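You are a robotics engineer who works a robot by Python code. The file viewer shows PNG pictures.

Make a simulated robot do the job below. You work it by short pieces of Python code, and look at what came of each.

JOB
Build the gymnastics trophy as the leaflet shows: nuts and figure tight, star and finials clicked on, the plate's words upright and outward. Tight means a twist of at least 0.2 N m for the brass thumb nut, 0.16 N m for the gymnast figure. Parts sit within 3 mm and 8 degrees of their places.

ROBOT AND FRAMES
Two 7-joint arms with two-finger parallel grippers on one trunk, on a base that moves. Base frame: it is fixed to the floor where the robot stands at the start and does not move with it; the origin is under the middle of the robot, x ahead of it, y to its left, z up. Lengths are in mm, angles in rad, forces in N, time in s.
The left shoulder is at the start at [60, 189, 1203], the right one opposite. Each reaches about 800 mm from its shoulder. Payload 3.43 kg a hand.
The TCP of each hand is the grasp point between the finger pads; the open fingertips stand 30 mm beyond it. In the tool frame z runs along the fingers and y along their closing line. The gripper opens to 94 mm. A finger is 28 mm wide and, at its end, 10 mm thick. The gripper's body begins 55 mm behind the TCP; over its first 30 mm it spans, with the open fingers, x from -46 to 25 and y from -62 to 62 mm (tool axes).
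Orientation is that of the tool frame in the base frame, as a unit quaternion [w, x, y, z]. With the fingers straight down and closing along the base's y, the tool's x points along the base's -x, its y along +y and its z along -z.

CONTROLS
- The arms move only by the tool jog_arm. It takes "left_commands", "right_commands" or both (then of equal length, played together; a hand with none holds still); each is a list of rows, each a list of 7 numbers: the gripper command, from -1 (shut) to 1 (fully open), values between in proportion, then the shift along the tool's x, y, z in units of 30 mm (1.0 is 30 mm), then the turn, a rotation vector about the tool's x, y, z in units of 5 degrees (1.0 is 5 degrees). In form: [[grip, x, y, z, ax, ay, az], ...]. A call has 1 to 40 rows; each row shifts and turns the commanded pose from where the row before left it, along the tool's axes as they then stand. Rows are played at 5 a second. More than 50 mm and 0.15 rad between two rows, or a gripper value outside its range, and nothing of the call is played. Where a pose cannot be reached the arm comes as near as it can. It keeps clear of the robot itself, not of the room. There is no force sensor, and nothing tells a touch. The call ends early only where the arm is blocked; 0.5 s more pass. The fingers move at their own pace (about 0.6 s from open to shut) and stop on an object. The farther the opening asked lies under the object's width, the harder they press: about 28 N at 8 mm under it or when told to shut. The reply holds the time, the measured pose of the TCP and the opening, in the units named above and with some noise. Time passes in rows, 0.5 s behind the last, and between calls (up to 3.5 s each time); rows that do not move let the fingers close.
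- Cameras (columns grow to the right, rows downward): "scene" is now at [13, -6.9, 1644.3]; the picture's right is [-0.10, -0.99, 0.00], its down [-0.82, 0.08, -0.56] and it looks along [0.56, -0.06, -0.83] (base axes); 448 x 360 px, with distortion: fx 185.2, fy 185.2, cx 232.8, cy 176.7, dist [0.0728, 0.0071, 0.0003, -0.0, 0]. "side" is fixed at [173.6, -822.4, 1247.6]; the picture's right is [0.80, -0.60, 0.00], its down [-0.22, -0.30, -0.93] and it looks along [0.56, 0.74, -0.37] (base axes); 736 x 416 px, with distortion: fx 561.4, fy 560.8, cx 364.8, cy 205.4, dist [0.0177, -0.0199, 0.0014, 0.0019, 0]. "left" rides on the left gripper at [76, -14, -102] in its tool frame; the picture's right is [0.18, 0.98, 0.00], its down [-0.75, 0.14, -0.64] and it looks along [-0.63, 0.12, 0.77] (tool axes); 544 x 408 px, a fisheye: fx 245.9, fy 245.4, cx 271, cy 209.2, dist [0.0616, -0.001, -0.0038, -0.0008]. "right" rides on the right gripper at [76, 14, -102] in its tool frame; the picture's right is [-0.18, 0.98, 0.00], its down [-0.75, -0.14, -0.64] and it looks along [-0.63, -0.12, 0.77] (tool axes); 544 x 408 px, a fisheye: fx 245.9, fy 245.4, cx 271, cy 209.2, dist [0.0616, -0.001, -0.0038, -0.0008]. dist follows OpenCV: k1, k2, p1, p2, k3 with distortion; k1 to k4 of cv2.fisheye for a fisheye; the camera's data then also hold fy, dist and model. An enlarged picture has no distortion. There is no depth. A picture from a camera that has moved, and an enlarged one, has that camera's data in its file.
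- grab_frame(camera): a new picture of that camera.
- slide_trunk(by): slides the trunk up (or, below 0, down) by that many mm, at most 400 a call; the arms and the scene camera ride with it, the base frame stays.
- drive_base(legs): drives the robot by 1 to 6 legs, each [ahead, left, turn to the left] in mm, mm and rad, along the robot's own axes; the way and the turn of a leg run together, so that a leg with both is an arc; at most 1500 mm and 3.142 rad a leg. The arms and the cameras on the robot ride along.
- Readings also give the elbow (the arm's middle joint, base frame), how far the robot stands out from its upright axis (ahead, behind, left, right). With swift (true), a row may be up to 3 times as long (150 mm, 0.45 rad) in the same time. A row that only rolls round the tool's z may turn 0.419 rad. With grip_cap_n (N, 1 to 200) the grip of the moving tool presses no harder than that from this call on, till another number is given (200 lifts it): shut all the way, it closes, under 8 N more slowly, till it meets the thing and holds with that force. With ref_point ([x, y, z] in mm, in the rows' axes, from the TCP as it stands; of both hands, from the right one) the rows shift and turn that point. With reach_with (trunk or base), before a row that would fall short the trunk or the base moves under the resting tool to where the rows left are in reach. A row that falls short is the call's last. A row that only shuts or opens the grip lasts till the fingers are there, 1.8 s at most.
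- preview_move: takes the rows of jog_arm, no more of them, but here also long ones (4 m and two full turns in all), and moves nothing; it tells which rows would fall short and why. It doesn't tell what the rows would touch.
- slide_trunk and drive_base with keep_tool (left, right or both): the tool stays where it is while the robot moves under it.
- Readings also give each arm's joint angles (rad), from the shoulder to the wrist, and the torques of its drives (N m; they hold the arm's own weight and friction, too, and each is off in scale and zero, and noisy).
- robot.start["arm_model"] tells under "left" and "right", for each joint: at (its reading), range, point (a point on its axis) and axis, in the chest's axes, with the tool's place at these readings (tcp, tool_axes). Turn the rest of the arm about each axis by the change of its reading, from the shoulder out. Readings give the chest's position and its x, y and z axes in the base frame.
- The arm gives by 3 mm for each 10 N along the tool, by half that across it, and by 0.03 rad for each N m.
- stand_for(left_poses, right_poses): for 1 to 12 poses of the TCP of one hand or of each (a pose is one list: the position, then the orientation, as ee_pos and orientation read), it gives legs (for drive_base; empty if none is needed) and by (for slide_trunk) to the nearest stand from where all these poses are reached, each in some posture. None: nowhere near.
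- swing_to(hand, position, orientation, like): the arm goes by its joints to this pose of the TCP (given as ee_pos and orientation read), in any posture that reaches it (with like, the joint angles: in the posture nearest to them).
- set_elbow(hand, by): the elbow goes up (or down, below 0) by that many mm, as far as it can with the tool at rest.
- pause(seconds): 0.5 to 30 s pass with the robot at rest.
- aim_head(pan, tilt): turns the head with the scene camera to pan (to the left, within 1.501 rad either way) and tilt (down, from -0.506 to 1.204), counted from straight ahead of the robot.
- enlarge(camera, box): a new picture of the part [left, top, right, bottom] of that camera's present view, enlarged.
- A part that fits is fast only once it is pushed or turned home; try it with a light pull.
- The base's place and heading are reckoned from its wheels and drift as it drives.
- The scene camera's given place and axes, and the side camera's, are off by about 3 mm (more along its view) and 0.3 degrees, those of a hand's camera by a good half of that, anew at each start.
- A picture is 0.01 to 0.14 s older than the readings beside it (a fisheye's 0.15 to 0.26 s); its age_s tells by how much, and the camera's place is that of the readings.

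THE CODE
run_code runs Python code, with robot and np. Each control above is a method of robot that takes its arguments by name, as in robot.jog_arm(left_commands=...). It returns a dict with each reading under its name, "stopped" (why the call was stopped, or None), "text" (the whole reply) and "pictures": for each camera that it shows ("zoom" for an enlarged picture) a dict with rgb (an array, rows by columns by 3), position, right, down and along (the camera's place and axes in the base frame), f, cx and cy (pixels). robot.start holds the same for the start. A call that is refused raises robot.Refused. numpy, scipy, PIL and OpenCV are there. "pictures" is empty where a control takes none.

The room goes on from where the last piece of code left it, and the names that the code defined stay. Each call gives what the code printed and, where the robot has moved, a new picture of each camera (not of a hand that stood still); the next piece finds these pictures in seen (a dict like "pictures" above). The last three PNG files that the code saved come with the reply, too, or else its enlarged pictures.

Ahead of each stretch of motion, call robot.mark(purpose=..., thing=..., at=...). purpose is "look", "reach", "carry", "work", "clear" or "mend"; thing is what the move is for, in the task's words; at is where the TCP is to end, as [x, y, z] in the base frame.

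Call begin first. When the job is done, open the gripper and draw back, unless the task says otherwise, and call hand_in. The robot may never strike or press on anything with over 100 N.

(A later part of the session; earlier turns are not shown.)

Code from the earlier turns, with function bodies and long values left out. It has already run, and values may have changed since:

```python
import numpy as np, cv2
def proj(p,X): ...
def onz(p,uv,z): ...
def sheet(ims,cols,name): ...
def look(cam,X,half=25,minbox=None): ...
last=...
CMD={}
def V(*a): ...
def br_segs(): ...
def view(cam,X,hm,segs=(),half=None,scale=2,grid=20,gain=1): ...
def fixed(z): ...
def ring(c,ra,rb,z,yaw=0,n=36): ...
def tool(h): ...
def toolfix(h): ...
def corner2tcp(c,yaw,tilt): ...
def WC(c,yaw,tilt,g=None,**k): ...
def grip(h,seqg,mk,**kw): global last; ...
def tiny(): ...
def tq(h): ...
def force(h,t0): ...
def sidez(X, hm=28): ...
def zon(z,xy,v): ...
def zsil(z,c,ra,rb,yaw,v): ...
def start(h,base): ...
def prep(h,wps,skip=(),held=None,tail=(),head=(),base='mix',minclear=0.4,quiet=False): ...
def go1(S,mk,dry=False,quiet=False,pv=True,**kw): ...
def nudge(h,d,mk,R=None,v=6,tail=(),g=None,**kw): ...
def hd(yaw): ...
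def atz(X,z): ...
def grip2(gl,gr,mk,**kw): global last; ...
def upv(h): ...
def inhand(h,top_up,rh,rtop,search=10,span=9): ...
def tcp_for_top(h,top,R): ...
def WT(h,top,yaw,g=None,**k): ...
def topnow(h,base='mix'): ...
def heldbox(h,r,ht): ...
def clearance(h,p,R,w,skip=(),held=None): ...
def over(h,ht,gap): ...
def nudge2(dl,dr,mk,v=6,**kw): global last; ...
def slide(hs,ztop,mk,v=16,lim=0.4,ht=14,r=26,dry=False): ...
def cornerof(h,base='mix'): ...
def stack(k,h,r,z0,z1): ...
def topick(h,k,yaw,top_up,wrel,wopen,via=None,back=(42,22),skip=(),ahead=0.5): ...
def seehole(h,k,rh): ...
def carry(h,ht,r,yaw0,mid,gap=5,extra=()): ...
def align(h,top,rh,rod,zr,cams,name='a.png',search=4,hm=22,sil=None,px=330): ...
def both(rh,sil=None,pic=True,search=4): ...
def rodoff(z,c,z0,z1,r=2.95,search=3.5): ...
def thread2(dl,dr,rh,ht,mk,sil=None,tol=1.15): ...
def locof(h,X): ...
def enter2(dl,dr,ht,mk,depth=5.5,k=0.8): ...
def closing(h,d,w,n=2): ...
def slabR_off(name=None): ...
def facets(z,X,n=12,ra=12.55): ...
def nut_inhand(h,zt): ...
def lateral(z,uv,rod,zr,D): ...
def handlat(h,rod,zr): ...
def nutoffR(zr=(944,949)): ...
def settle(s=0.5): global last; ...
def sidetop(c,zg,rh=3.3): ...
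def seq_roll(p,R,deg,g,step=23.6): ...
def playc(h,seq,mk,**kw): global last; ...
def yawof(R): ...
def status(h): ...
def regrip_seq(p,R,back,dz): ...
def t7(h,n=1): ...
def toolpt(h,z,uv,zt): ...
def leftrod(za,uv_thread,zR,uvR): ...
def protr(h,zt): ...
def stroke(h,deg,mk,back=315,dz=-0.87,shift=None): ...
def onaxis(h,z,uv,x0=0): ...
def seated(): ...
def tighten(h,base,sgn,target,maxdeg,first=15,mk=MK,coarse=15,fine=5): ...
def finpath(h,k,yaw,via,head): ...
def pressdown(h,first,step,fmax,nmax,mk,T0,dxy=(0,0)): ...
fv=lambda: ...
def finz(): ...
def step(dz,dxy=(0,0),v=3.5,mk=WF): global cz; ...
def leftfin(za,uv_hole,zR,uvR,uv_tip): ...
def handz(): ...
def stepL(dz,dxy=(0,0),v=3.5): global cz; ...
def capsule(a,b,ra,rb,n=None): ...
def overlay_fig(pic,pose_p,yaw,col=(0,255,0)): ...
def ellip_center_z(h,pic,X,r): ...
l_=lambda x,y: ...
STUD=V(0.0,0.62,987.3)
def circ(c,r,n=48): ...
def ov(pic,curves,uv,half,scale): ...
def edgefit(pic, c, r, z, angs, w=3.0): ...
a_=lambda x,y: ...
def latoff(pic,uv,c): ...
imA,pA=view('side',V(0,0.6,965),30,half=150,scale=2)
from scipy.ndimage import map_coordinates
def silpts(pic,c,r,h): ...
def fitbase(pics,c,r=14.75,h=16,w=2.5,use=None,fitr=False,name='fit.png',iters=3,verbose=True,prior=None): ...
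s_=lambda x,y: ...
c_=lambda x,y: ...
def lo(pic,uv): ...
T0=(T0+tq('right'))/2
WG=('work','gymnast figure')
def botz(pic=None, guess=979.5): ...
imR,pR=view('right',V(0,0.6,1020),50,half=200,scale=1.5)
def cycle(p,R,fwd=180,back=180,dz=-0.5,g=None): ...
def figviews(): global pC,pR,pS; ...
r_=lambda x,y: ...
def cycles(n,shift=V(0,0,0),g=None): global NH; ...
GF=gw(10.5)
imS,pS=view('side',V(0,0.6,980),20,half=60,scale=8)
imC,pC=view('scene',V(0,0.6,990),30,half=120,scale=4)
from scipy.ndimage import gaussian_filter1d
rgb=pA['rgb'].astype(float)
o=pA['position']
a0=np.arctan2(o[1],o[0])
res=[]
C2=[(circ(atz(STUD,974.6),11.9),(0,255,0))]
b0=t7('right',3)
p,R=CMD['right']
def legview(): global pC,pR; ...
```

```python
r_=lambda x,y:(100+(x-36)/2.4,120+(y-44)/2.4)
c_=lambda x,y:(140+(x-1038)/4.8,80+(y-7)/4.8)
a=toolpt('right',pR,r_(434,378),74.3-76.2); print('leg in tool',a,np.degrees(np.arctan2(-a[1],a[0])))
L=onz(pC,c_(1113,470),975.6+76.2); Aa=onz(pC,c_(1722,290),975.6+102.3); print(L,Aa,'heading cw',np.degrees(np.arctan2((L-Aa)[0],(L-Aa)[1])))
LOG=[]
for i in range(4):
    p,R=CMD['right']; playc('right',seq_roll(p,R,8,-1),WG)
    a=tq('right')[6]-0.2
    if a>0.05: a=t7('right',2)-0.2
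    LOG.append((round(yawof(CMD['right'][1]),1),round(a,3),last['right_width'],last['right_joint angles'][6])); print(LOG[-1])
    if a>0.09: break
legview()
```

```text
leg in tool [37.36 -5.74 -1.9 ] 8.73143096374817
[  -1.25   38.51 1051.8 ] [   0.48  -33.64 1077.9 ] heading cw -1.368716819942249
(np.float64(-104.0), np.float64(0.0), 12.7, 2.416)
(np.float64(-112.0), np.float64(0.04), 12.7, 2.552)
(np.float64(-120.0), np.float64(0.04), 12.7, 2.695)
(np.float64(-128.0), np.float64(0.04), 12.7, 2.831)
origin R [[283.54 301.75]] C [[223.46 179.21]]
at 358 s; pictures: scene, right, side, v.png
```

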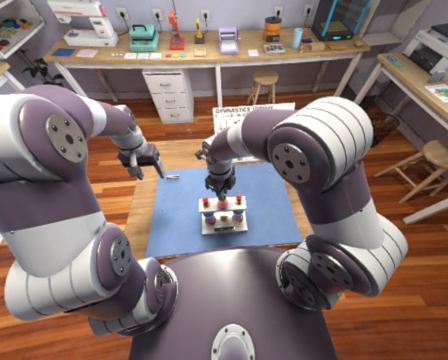

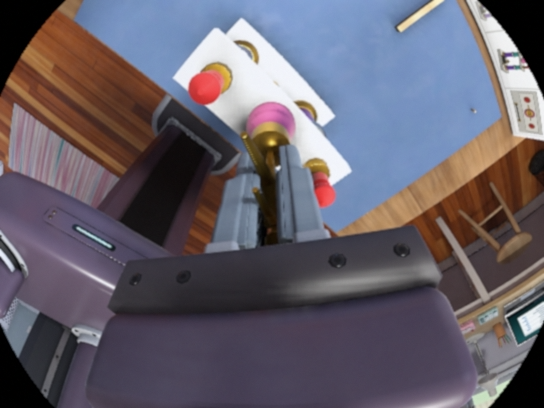

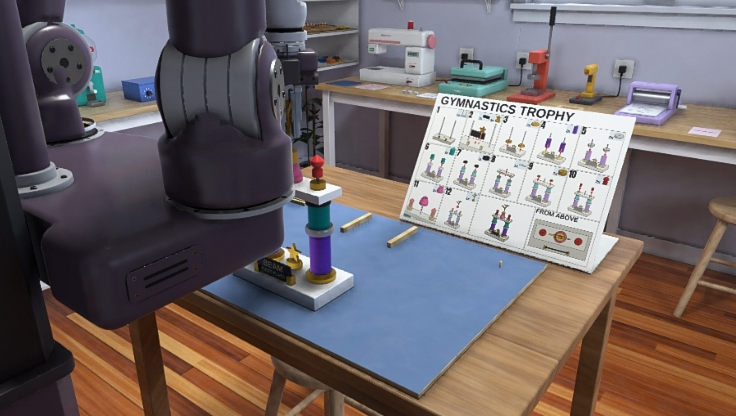

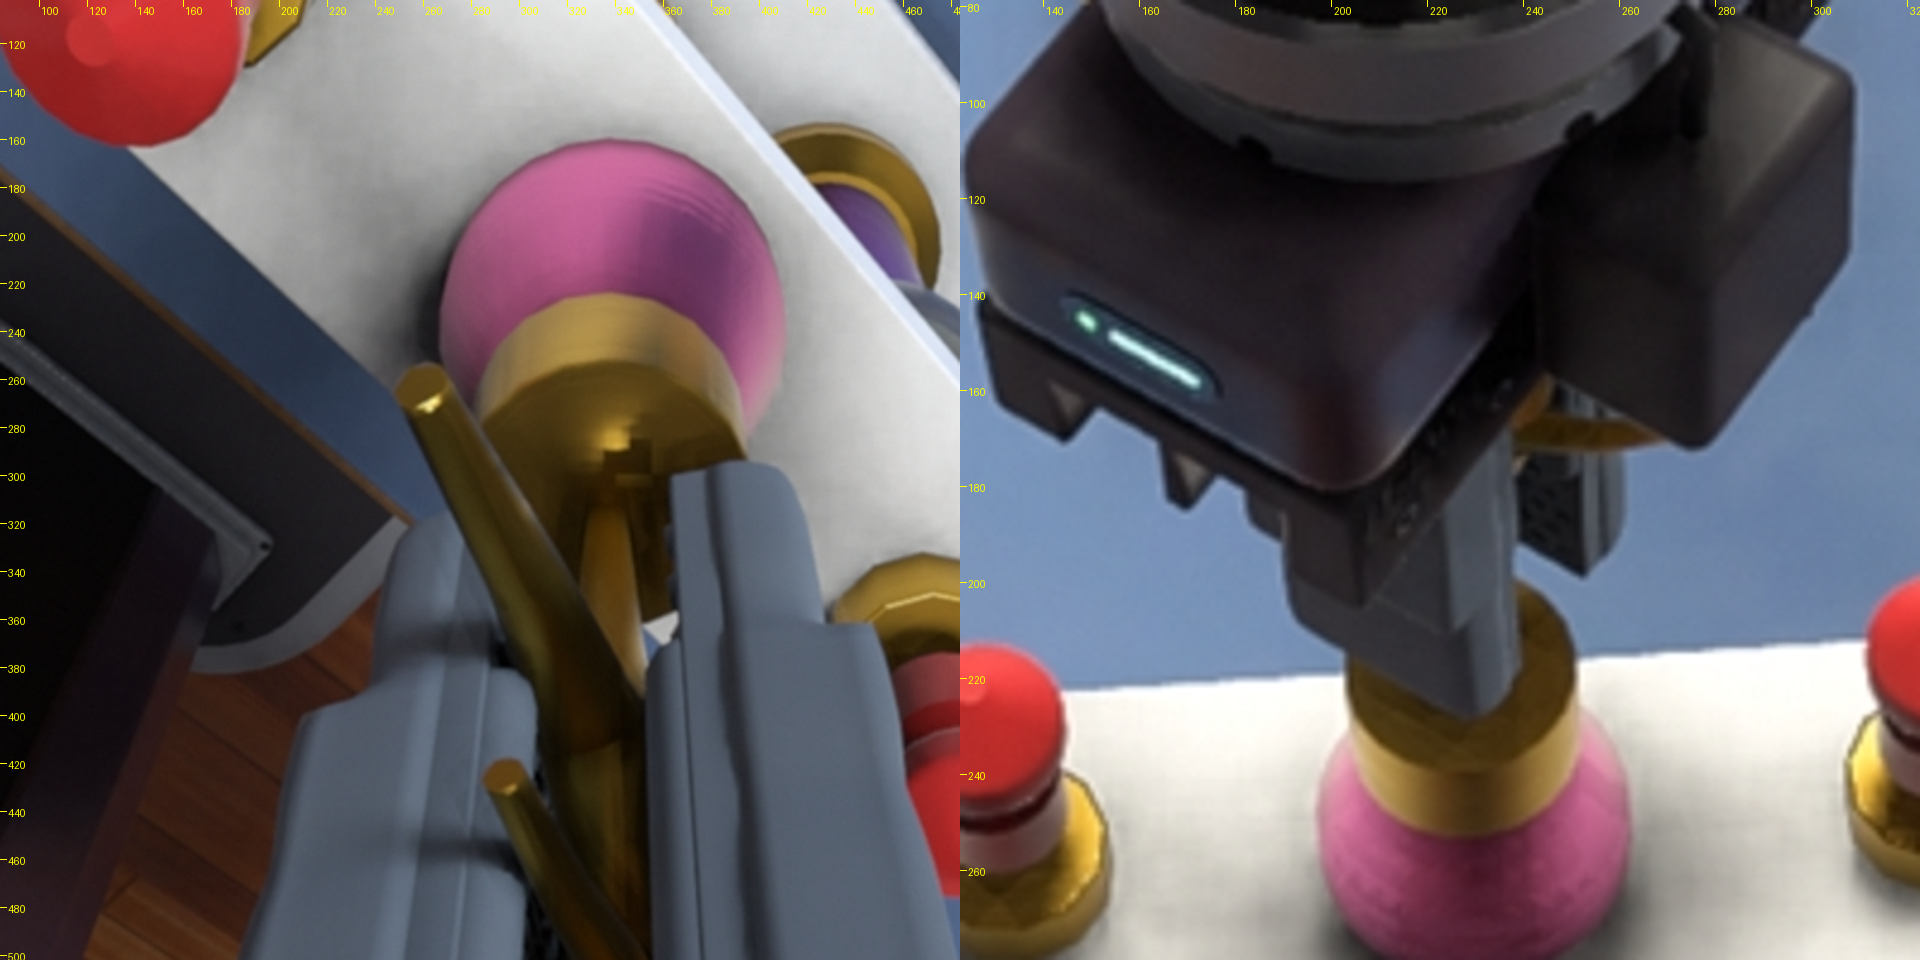

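```python
p,R=CMD['right']
s=cycle(p,R,fwd=15,dz=0,g=-1); playc('right',s,WG); status('right')
print('foot',botz(guess=975.5))
a=tq('right')[6]-0.2; print(a)
for i in range(10):
    if a>0.05: a=t7('right',2)-0.2
    if a>0.08: break
    p,R=CMD['right']; playc('right',seq_roll(p,R,15,-1),WG)
    a=tq('right')[6]-0.2
    LOG.append((round(yawof(CMD['right'][1]),1),round(a,3),last['right_width'],last['right_joint angles'][6])); print(LOG[-1])
print('torque',a,'foot',botz(guess=975.3))
legview()
```

```text
right z 1049.4 xy [-0.1 -0.9] yaw 37.1 (cmd 37.0) w 13.4 q7 -0.042 tq [  0.03  -9.31 -10.17  -4.55   0.11  -0.34   0.21] t 361.7
foot (975.55, 0.05)
0.009999999999999981
(np.float64(22.0), np.float64(0.06), 13.4, 0.225)
(np.float64(7.0), np.float64(0.05), 13.4, 0.48)
(np.float64(-8.0), np.float64(0.11), 13.4, 0.74)
torque 0.09999999999999998 foot (975.45, 0.05)
origin R [[284.06 301.48]] C [[223.38 179.98]]
at 364 s; pictures: scene, right, side, v.png
```

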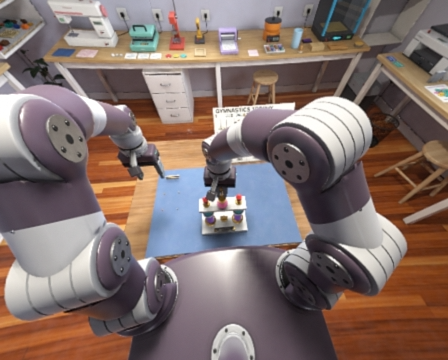

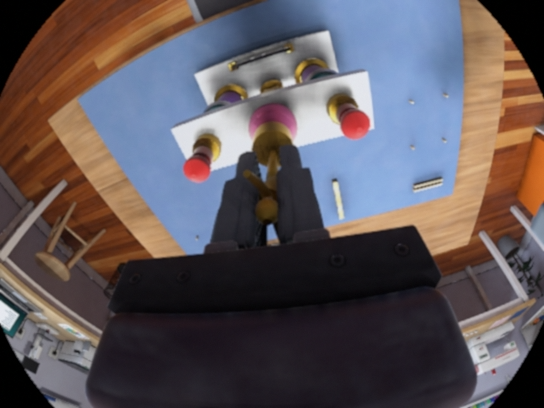

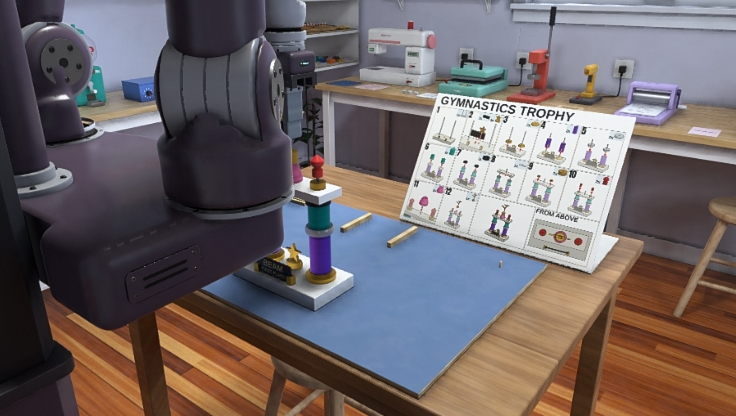

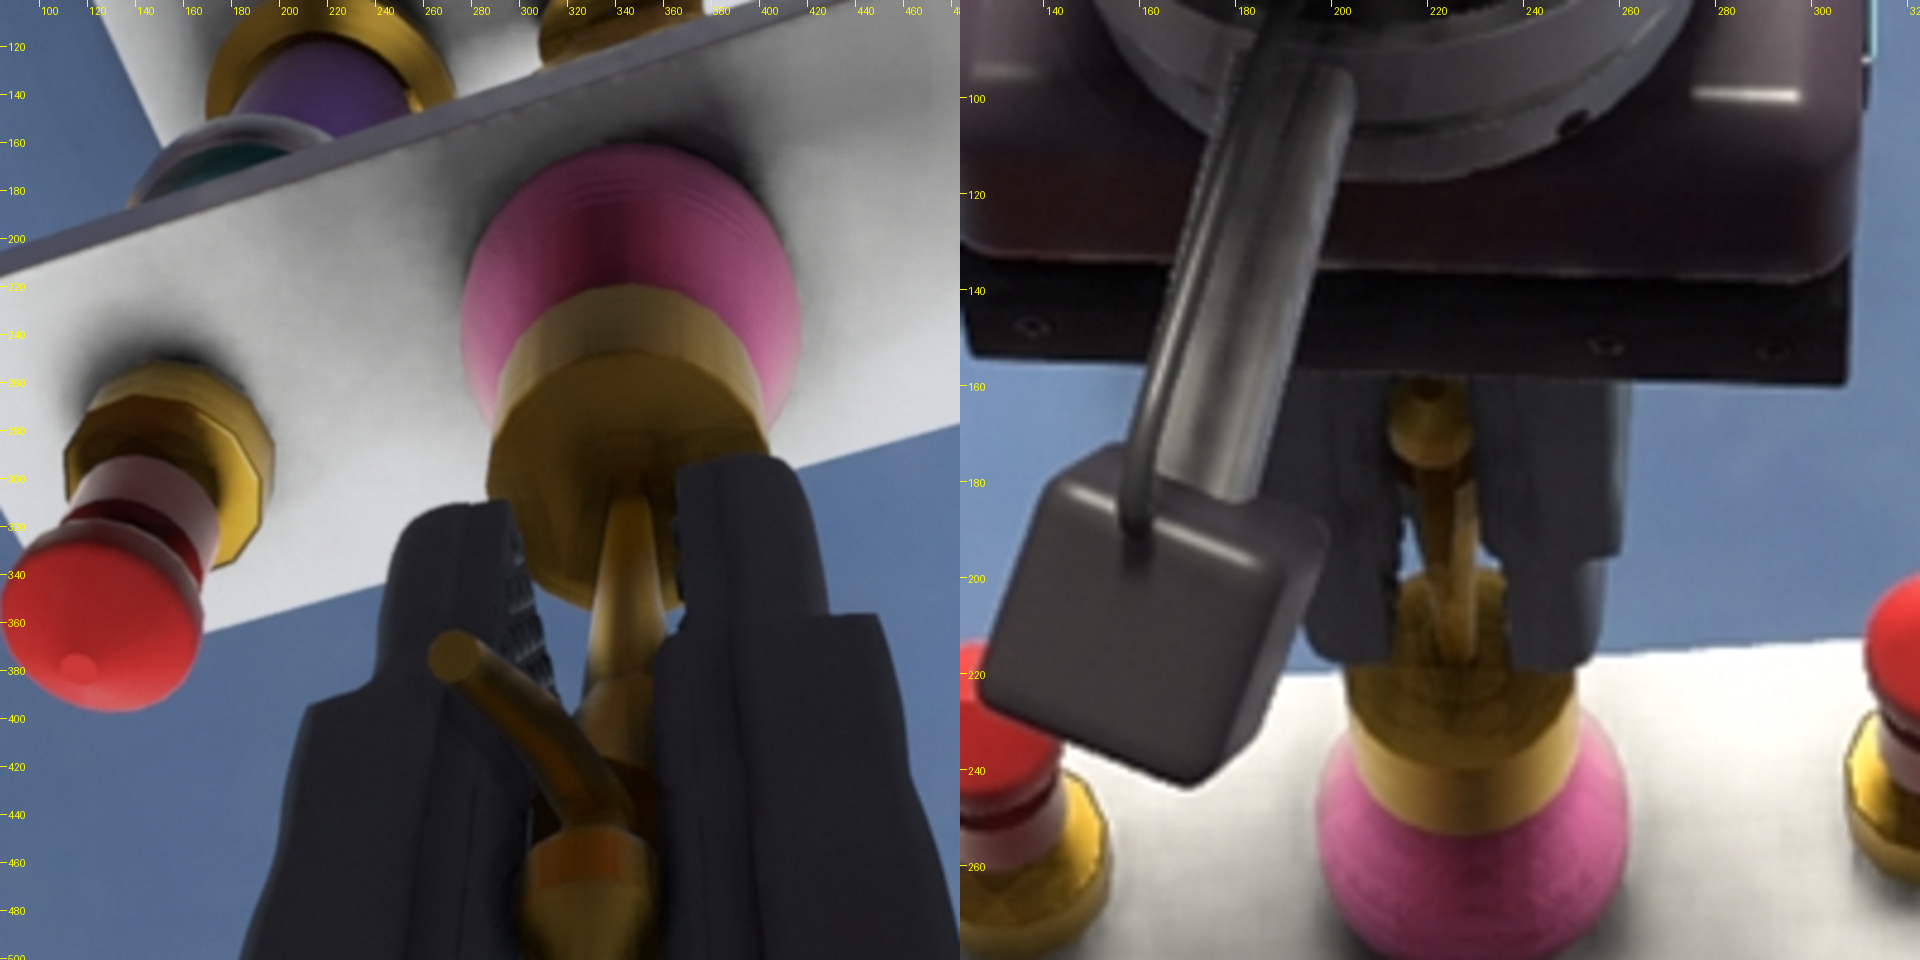

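```python
for i in range(6):
    p,R=CMD['right']; playc('right',seq_roll(p,R,6,-1),WG)
    a=t7('right',2)-0.2
    LOG.append((round(yawof(CMD['right'][1]),1),round(a,3),last['right_width'],last['right_joint angles'][6])); print(LOG[-1],force('right',T0))
    if a>0.24: break
print('torque',a,'foot',botz(guess=975.3))
legview()
```

```text
(np.float64(-14.0), 0.125, 13.1, 0.838) [0.35 1.85 1.2 ]
(np.float64(-20.0), 0.22, 13.1, 0.939) [2.03 1.41 1.06]
(np.float64(-26.0), 0.34, 13.1, 1.045) [2.45 1.64 0.89]
torque 0.34 foot (975.5, 0.04)
origin R [[284.61 301.62]] C [[223.31 179.51]]
at 367 s; pictures: scene, right, side, v.png
```

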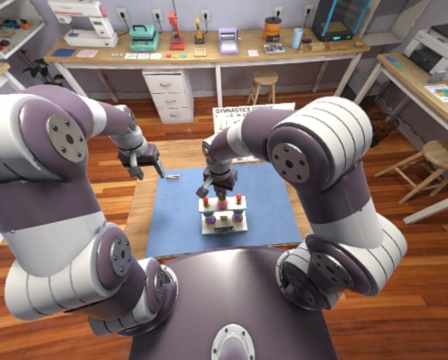

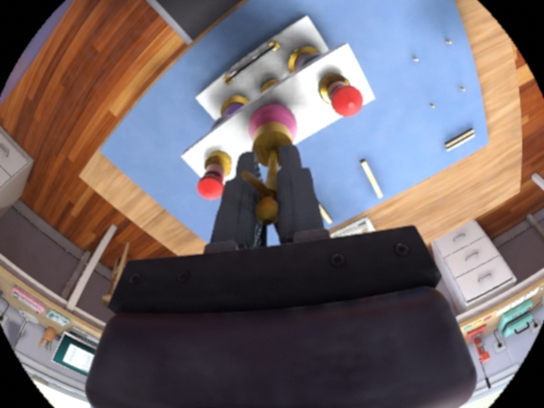

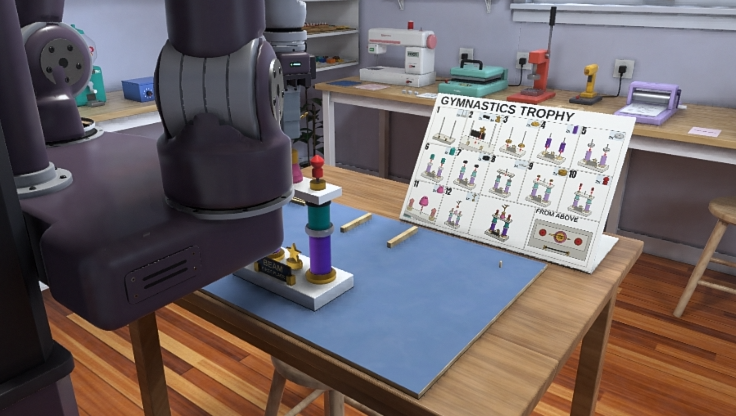

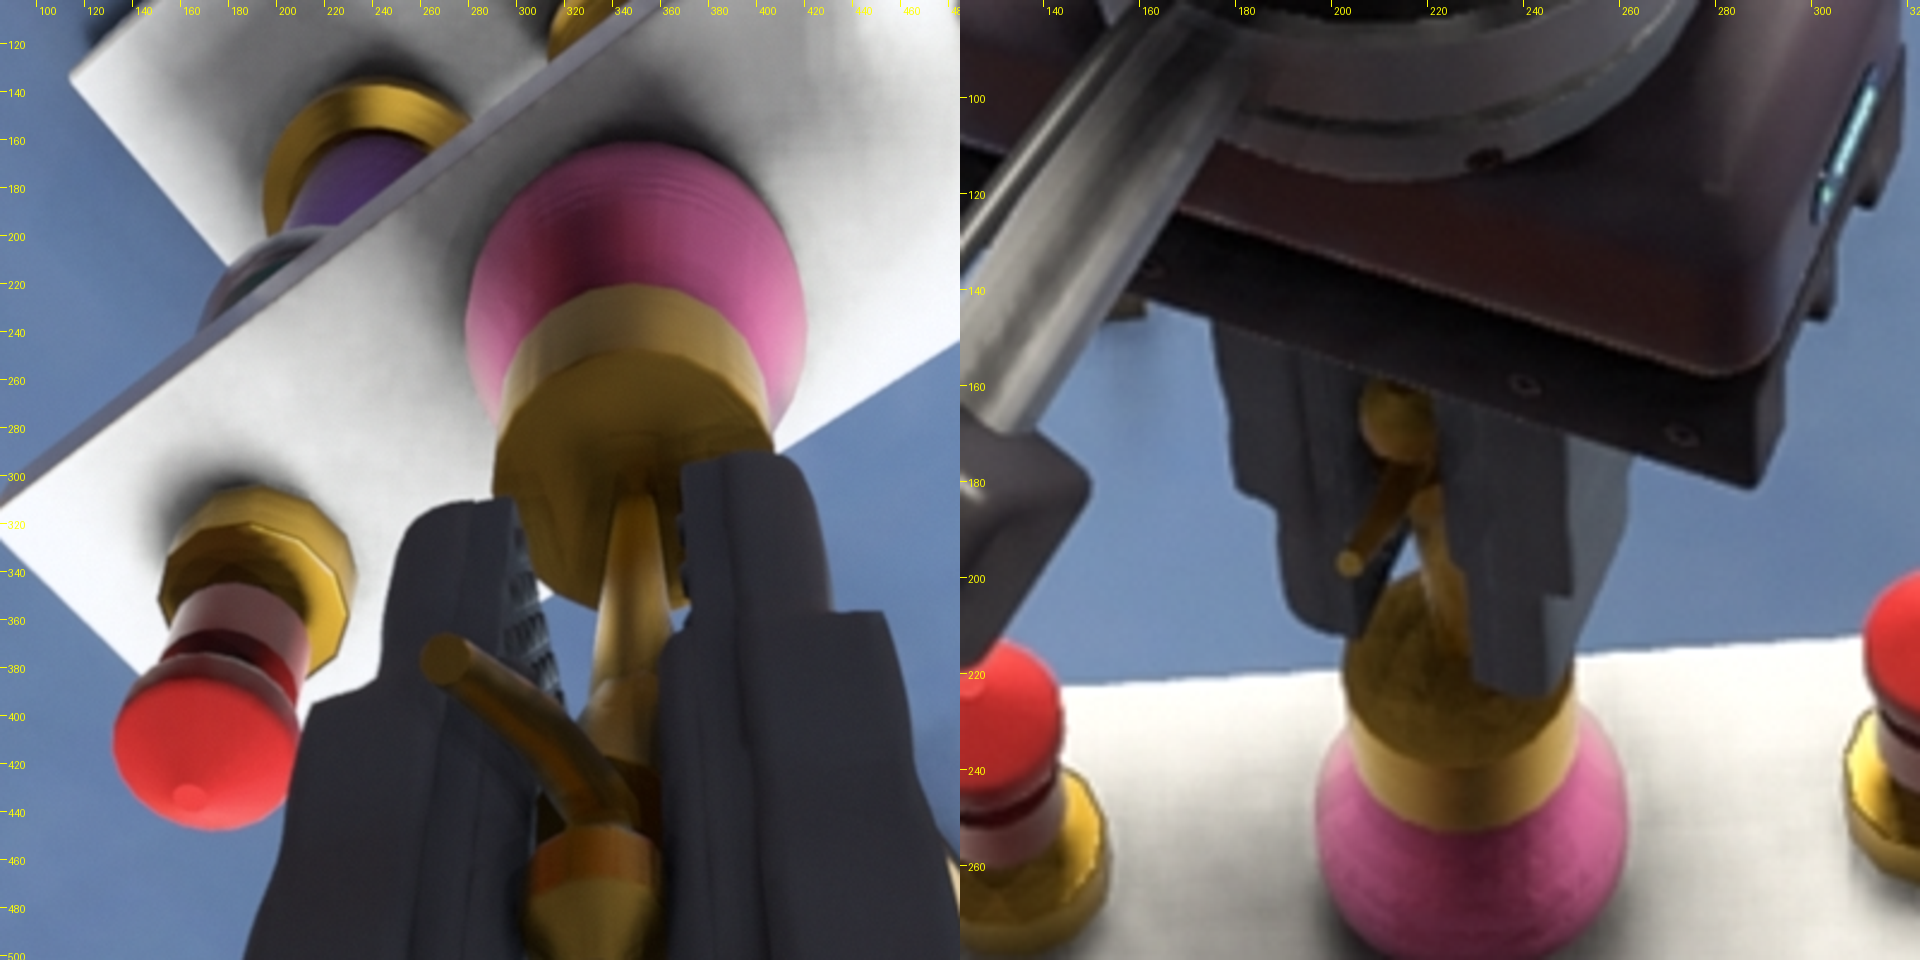

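```python
r_=lambda x,y:(100+(x-36)/2.4,120+(y-44)/2.4)
c_=lambda x,y:(140+(x-1043)/4.8,100+(y-98)/4.8)
p,R=tool('right'); hy=yawof(R)
for zb in (73.7,74.5):
    a=toolpt('right',pR,r_(447,660),zb-102.3); print('arm tip in tool',a,np.degrees(np.arctan2(-a[1],a[0])))
Aa=onz(pC,c_(1350,563),975.5+102.3); print('arm tip',Aa,'heading cw',np.degrees(np.arctan2(-(Aa-STUD)[0],-(Aa-STUD)[1])))
print('hand yaw',hy)
imG,pG=view('scene',V(0,0,990),75,half=170,scale=5)
lf=look('side',V(330,-260,800),60) if 0 else None
imH,pH=view('side',V(375,-290,790),90,half=208,scale=4)
sheet([imG],1,'v.png'); sheet([imH],1,'w.png')
```

```text
arm tip in tool [ 32.99  -3.46 -28.6 ] 5.992826848636424
arm tip in tool [ 32.53  -3.65 -27.8 ] 6.399874417628252
arm tip [ -31.6    11.13 1077.8 ] heading cw 108.3944851077121
hand yaw -25.646152748160407
at 367 s; pictures: v.png, w.png
```

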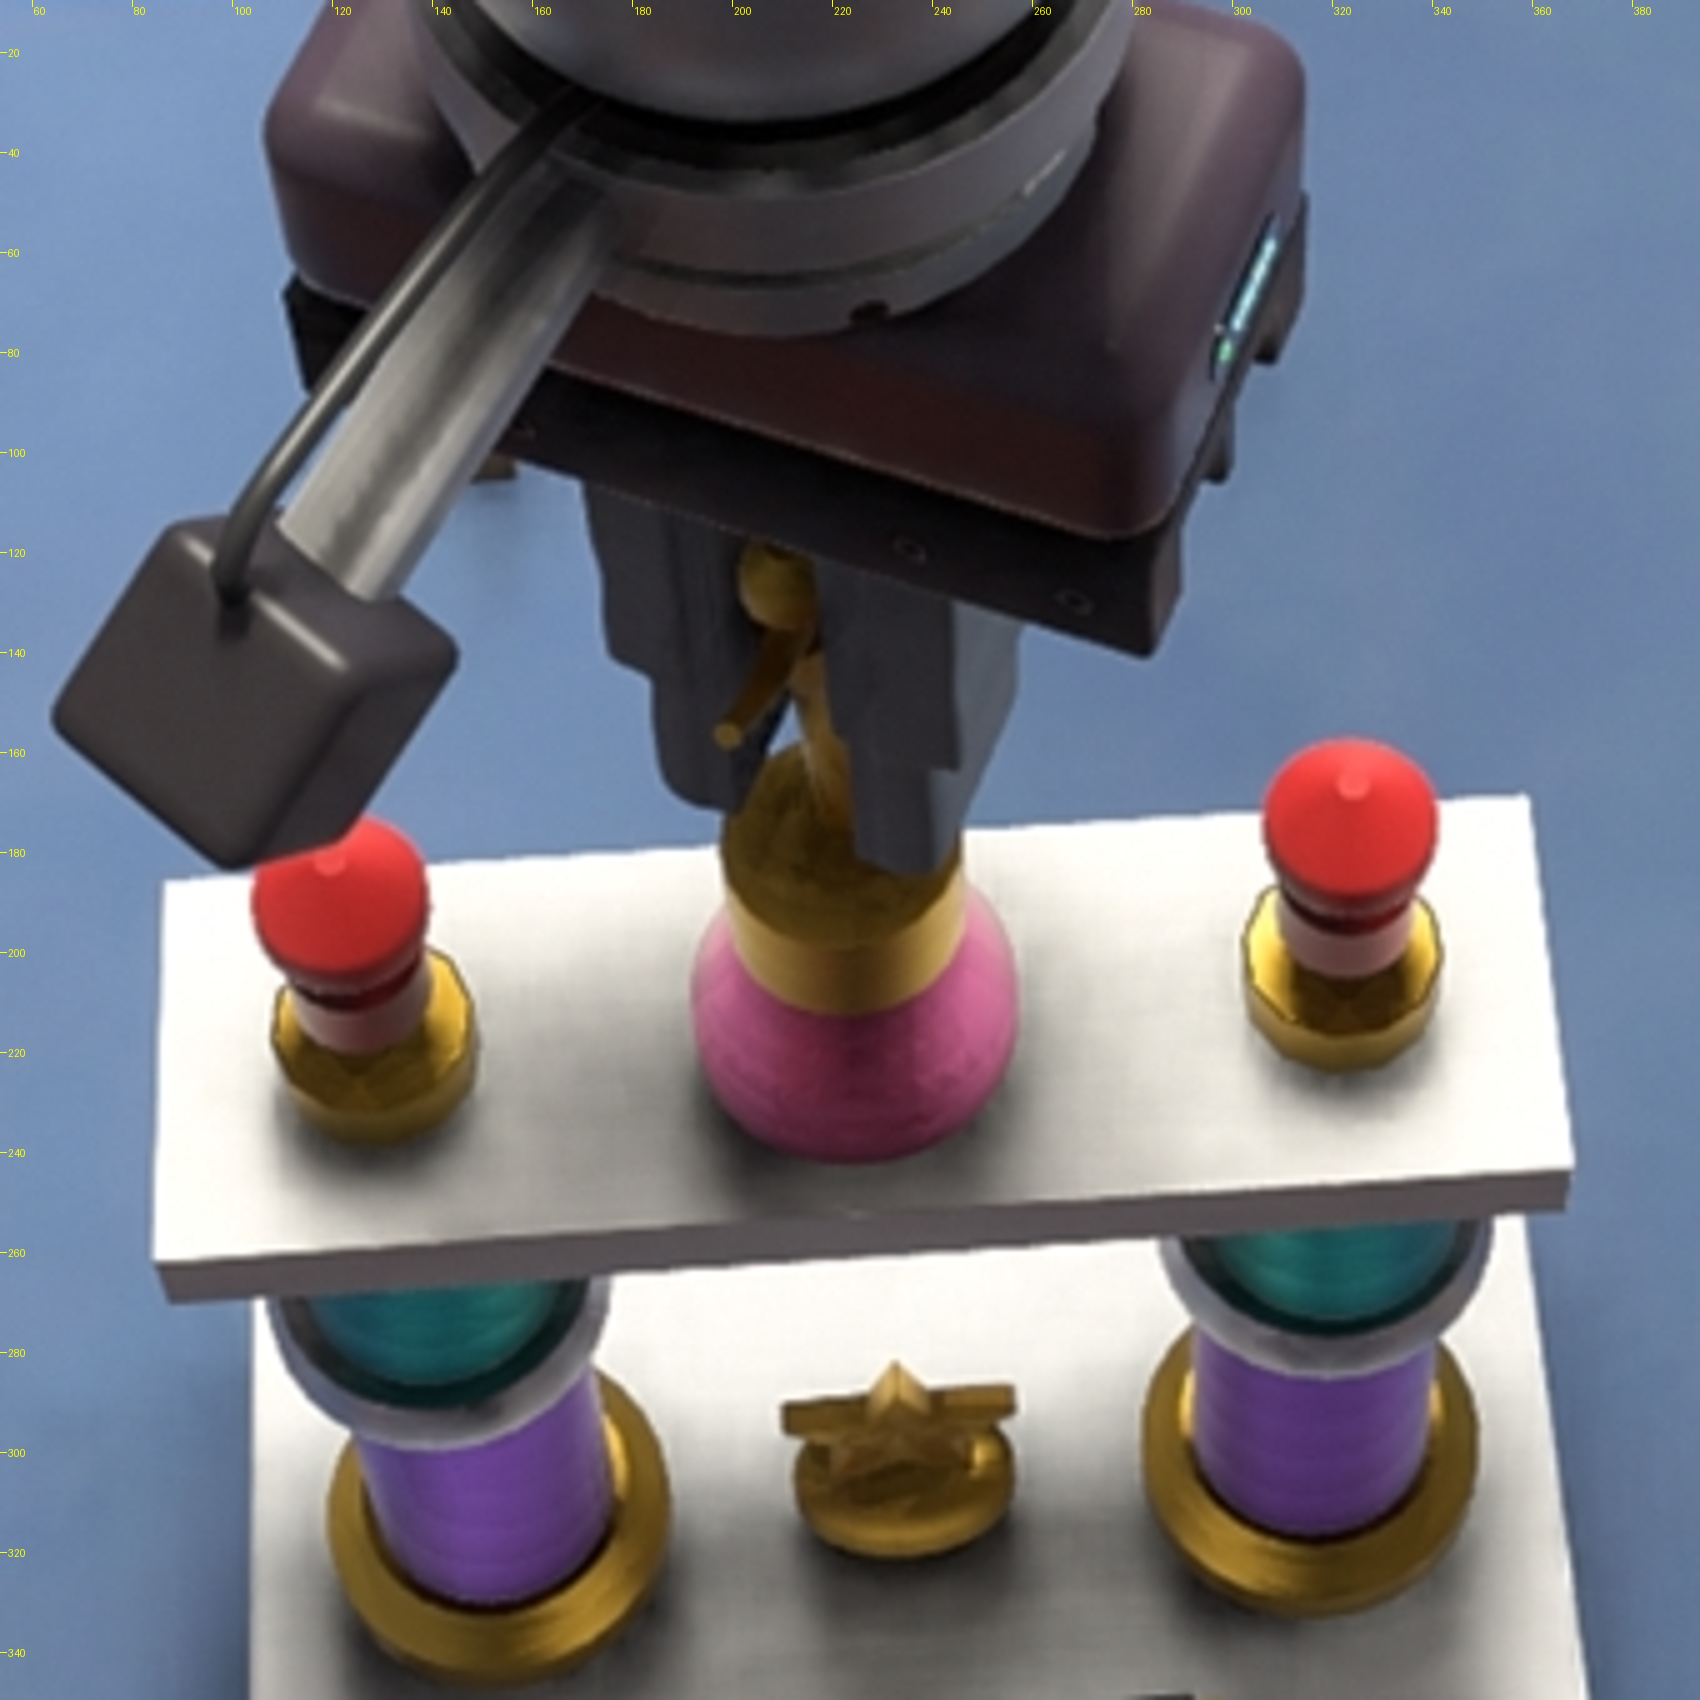

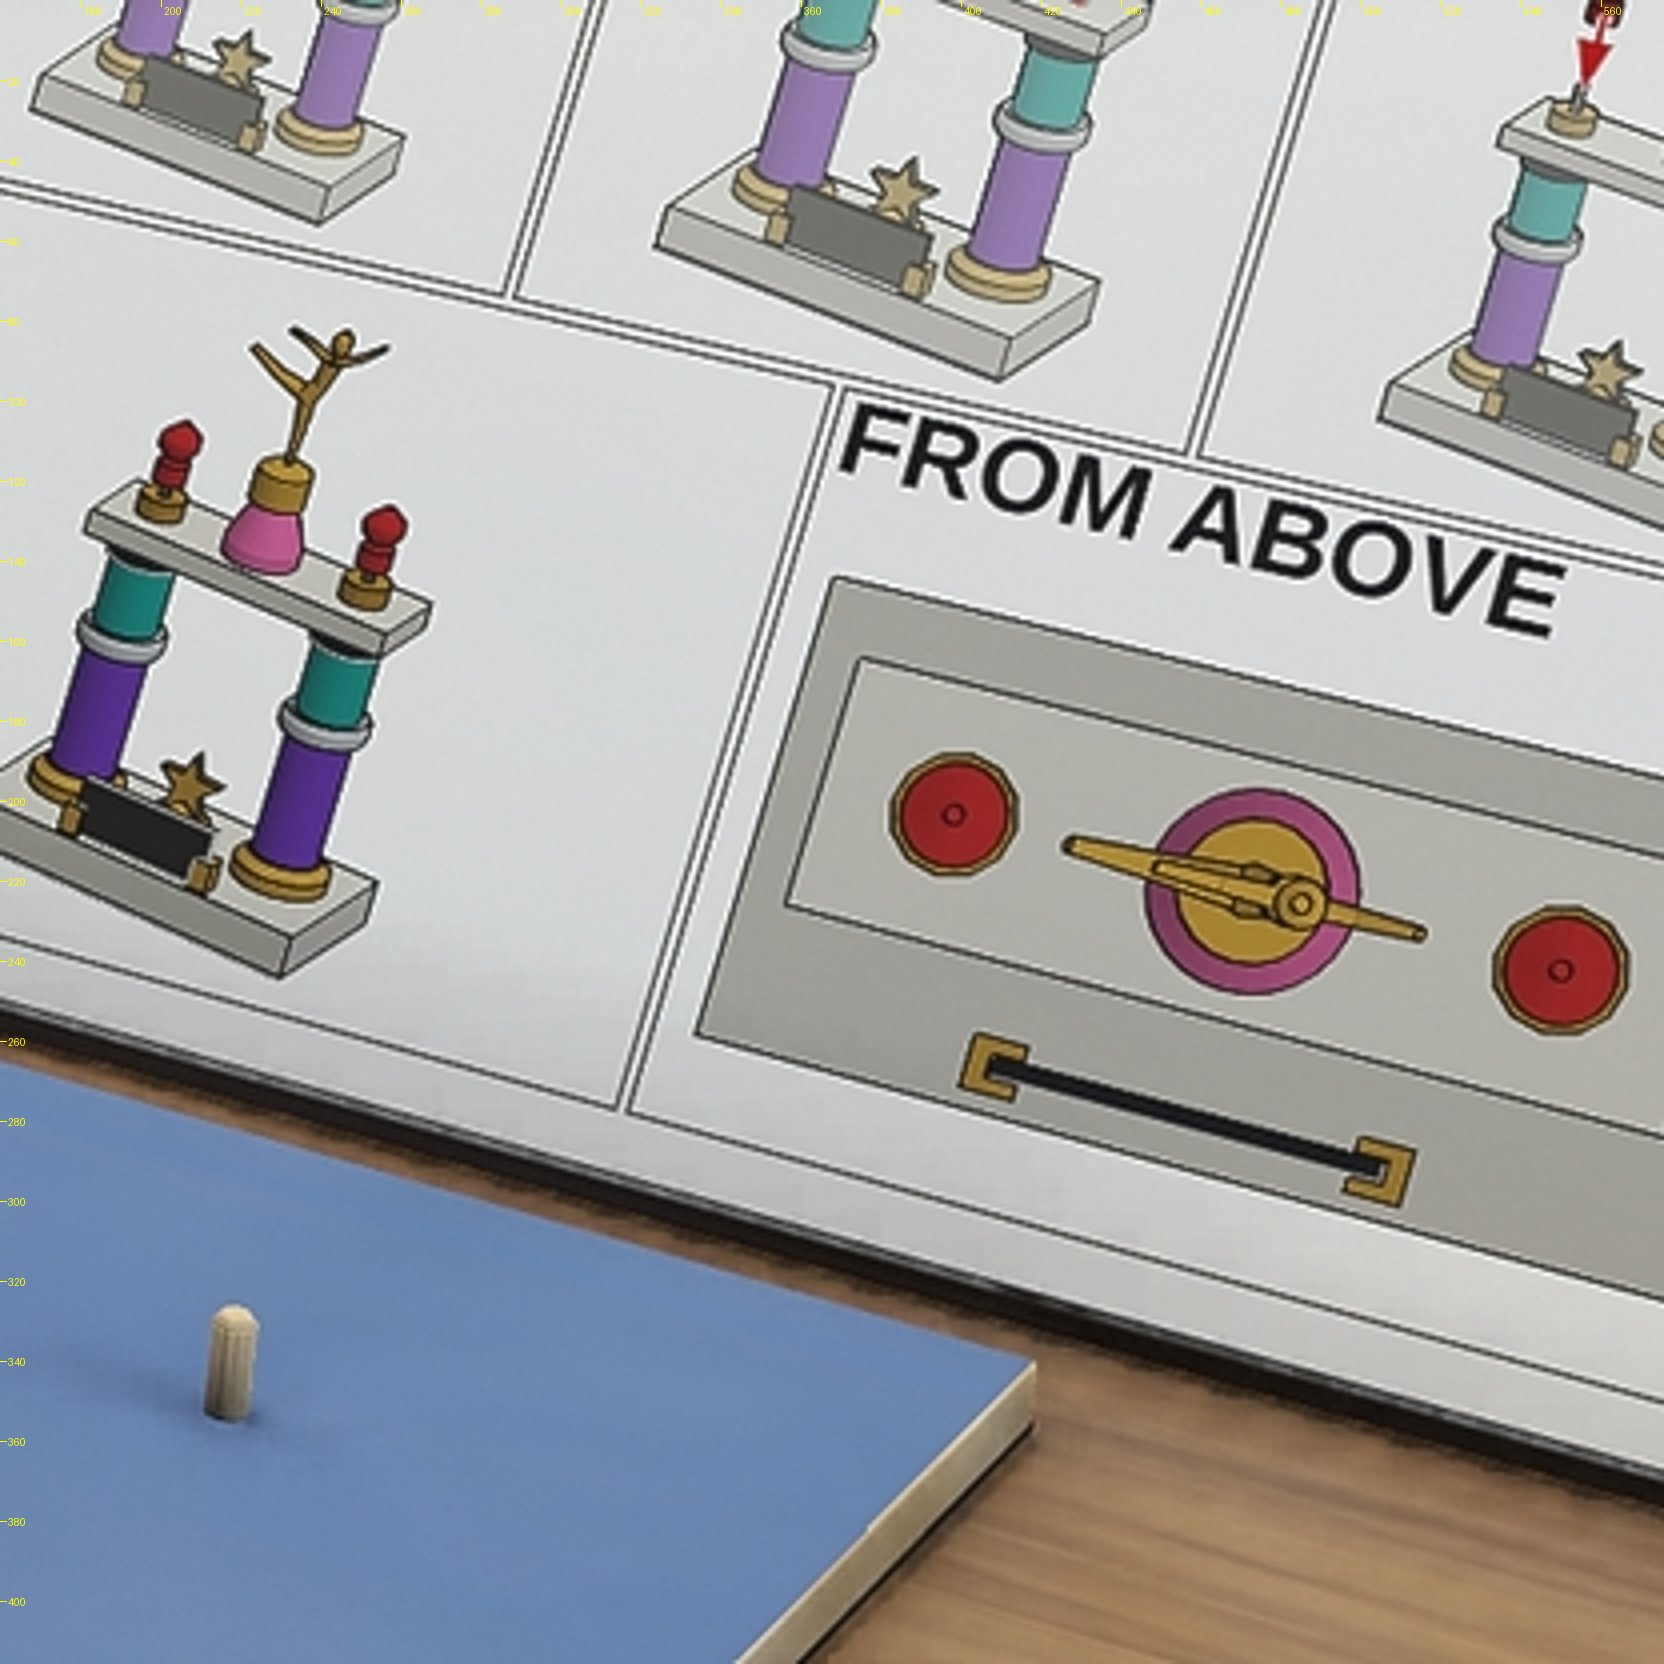

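```python
MM=('mend','gymnast figure')
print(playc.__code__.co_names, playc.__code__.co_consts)
p,R=CMD['right']
s=seq_roll(p,R,-30,-1,step=10); 
s+=seq_roll(s[-1][0],s[-1][1],-186,GF)
playc('right',s,MM); status('right')
print('foot',botz(guess=976.0),'F',force('right',T0))
figviews()
```

```text
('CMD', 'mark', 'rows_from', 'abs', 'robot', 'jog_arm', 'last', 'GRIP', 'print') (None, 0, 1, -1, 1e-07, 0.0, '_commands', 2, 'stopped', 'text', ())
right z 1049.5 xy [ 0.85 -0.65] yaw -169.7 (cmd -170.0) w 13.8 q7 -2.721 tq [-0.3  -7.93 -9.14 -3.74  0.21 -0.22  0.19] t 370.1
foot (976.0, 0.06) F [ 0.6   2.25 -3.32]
at 370 s; pictures: scene, right, side, v.png
```

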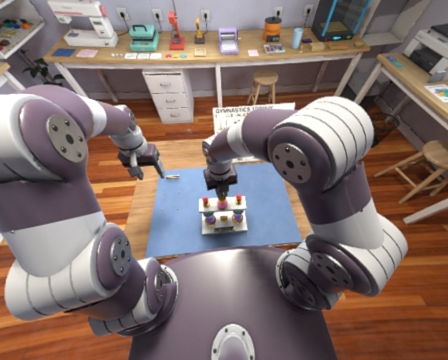

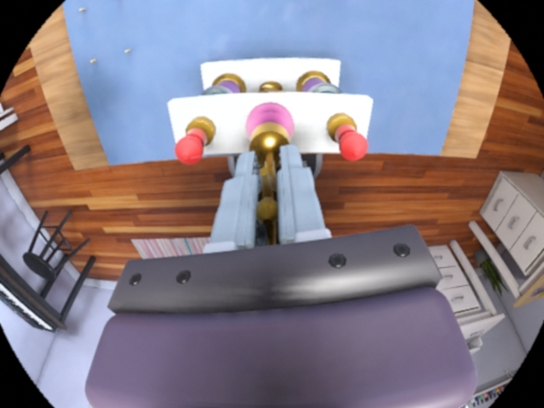

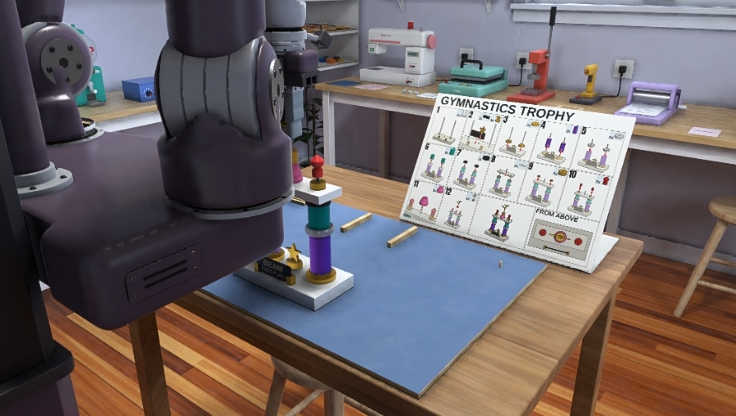

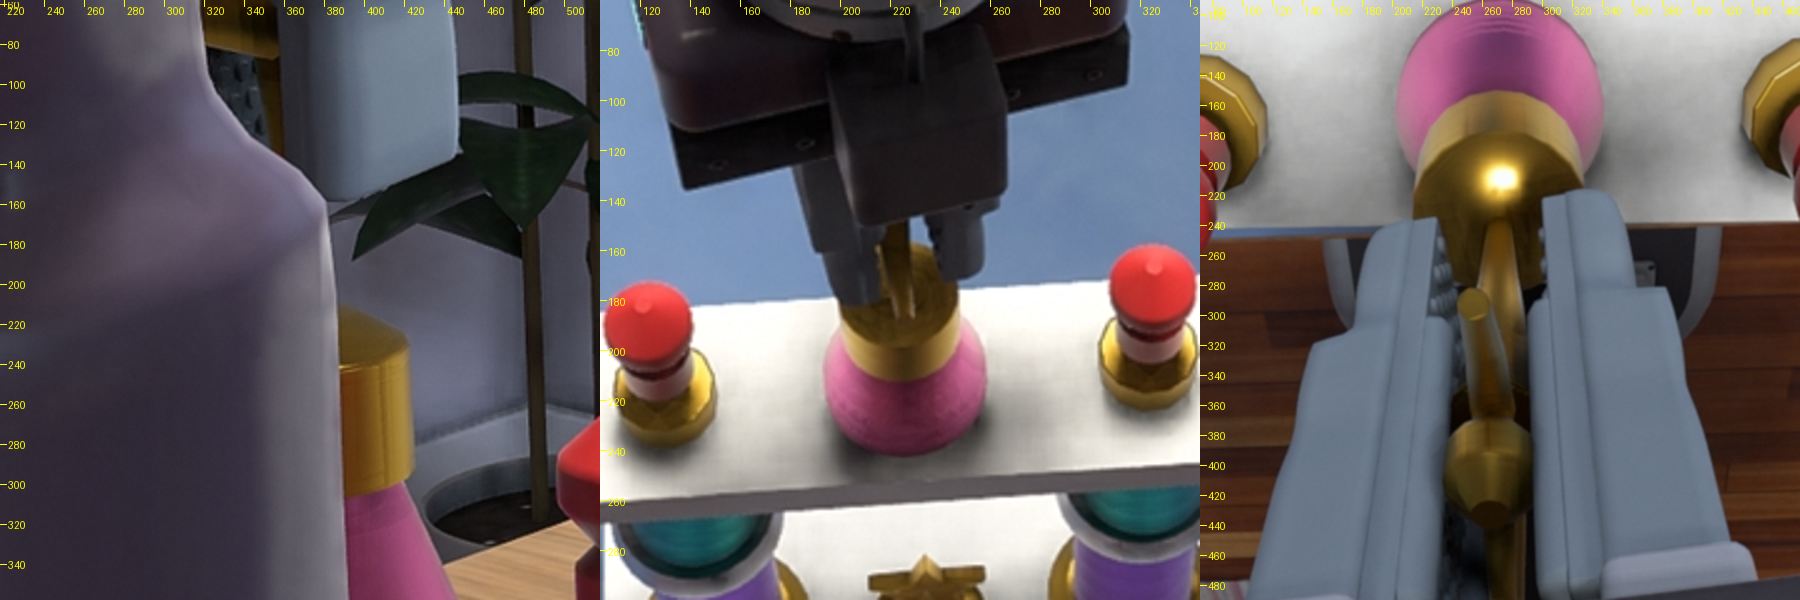

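```python
NB=0
def uncycles(n):
    global NB
    p,R=CMD['right']; s=[]
    for i in range(n):
        c=cycle(p,R,fwd=-180,back=-180,dz=+0.5); s+=c; p,R=c[-1][:2]
    playc('right',s,MM); NB+=n; status('right')
    z=botz(guess=976.05+0.5*NB); print('half turns back',NB,'foot',z,'F',force('right',T0)); return z[0]
for k in range(3):
    z=uncycles(2)
    if last['stopped'] or abs(z-(976.05+0.5*NB))>0.35: break
figviews()
```

```text
right z 1050.7 xy [ 1.87 -0.18] yaw -169.5 (cmd -170.0) w 13.0 q7 -2.719 tq [-1.58 -8.16 -8.94 -3.11  0.38  0.23  0.14] t 380.2
half turns back 2 foot (977.0, 0.13) F [-3.34  3.73 -1.97]
right z 1052.1 xy [ 0.94 -0.99] yaw -169.6 (cmd -170.0) w 13.7 q7 -2.717 tq [ -0.58  -9.51 -10.02  -4.22   0.21  -0.1    0.15] t 390.3
half turns back 4 foot (977.65, 0.17) F [-0.91  2.09  1.21]
at 390 s; pictures: scene, side, v.png
```

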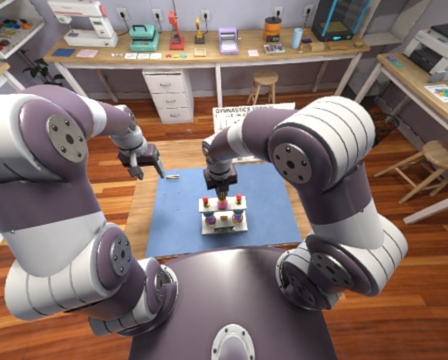

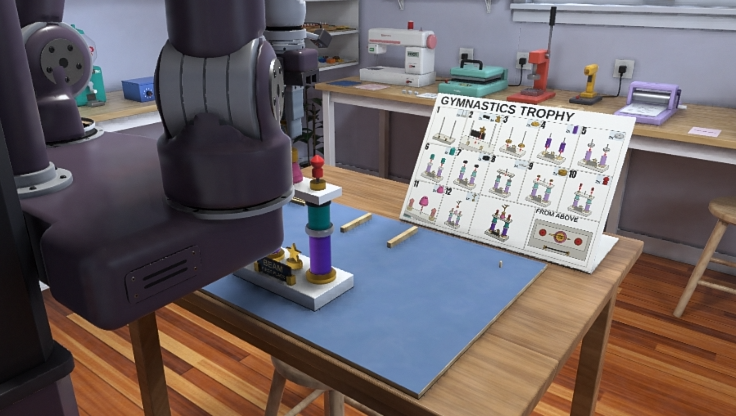

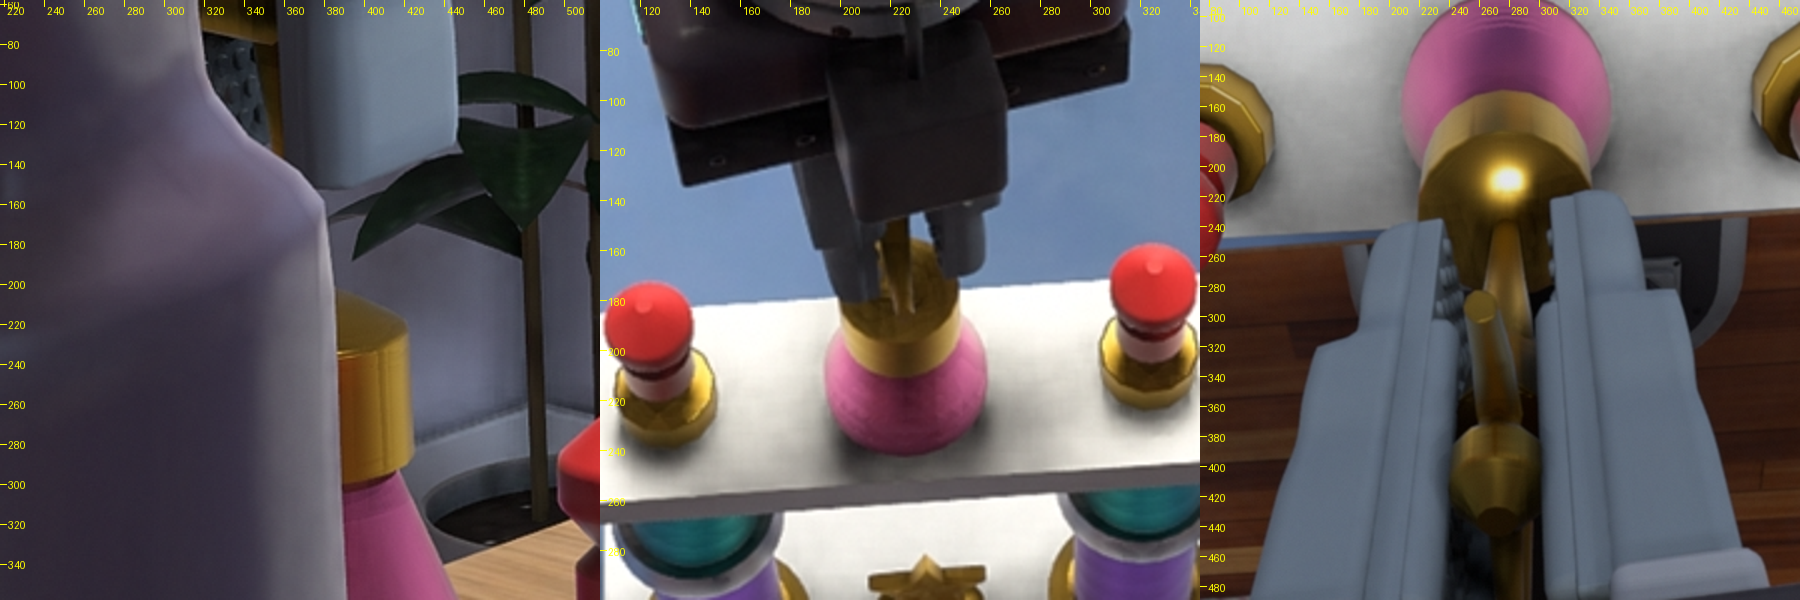

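```python
uncycles(2)
uncycles(1)
imR,pR=view('right',tool('right')[0]+tool('right')[1]@V(20,0,0),35,half=200,scale=2.4)
imS,pS=view('side',V(0,0.6,990),30,half=100,scale=4.8)
sheet([imR,imS],2,'v.png')
```

```text
right z 1052.5 xy [ 0.63 -0.4 ] yaw -169.7 (cmd -170.0) w 13.7 q7 -2.716 tq [-0.49 -8.34 -9.18 -3.7   0.1  -0.21  0.23] t 400.5
half turns back 6 foot (978.8, 0.06) F [-0.15  2.18 -2.27]
right z 1053.1 xy [-0.81  0.84] yaw -170.0 (cmd -170.0) w 13.1 q7 -2.698 tq [ 1.46 -8.91 -9.12 -3.48 -0.53 -0.2   0.14] t 405.7
half turns back 7 foot (979.25, 0.07) F [ 2.08 -3.14 -0.88]
at 406 s; pictures: scene, side, v.png
```

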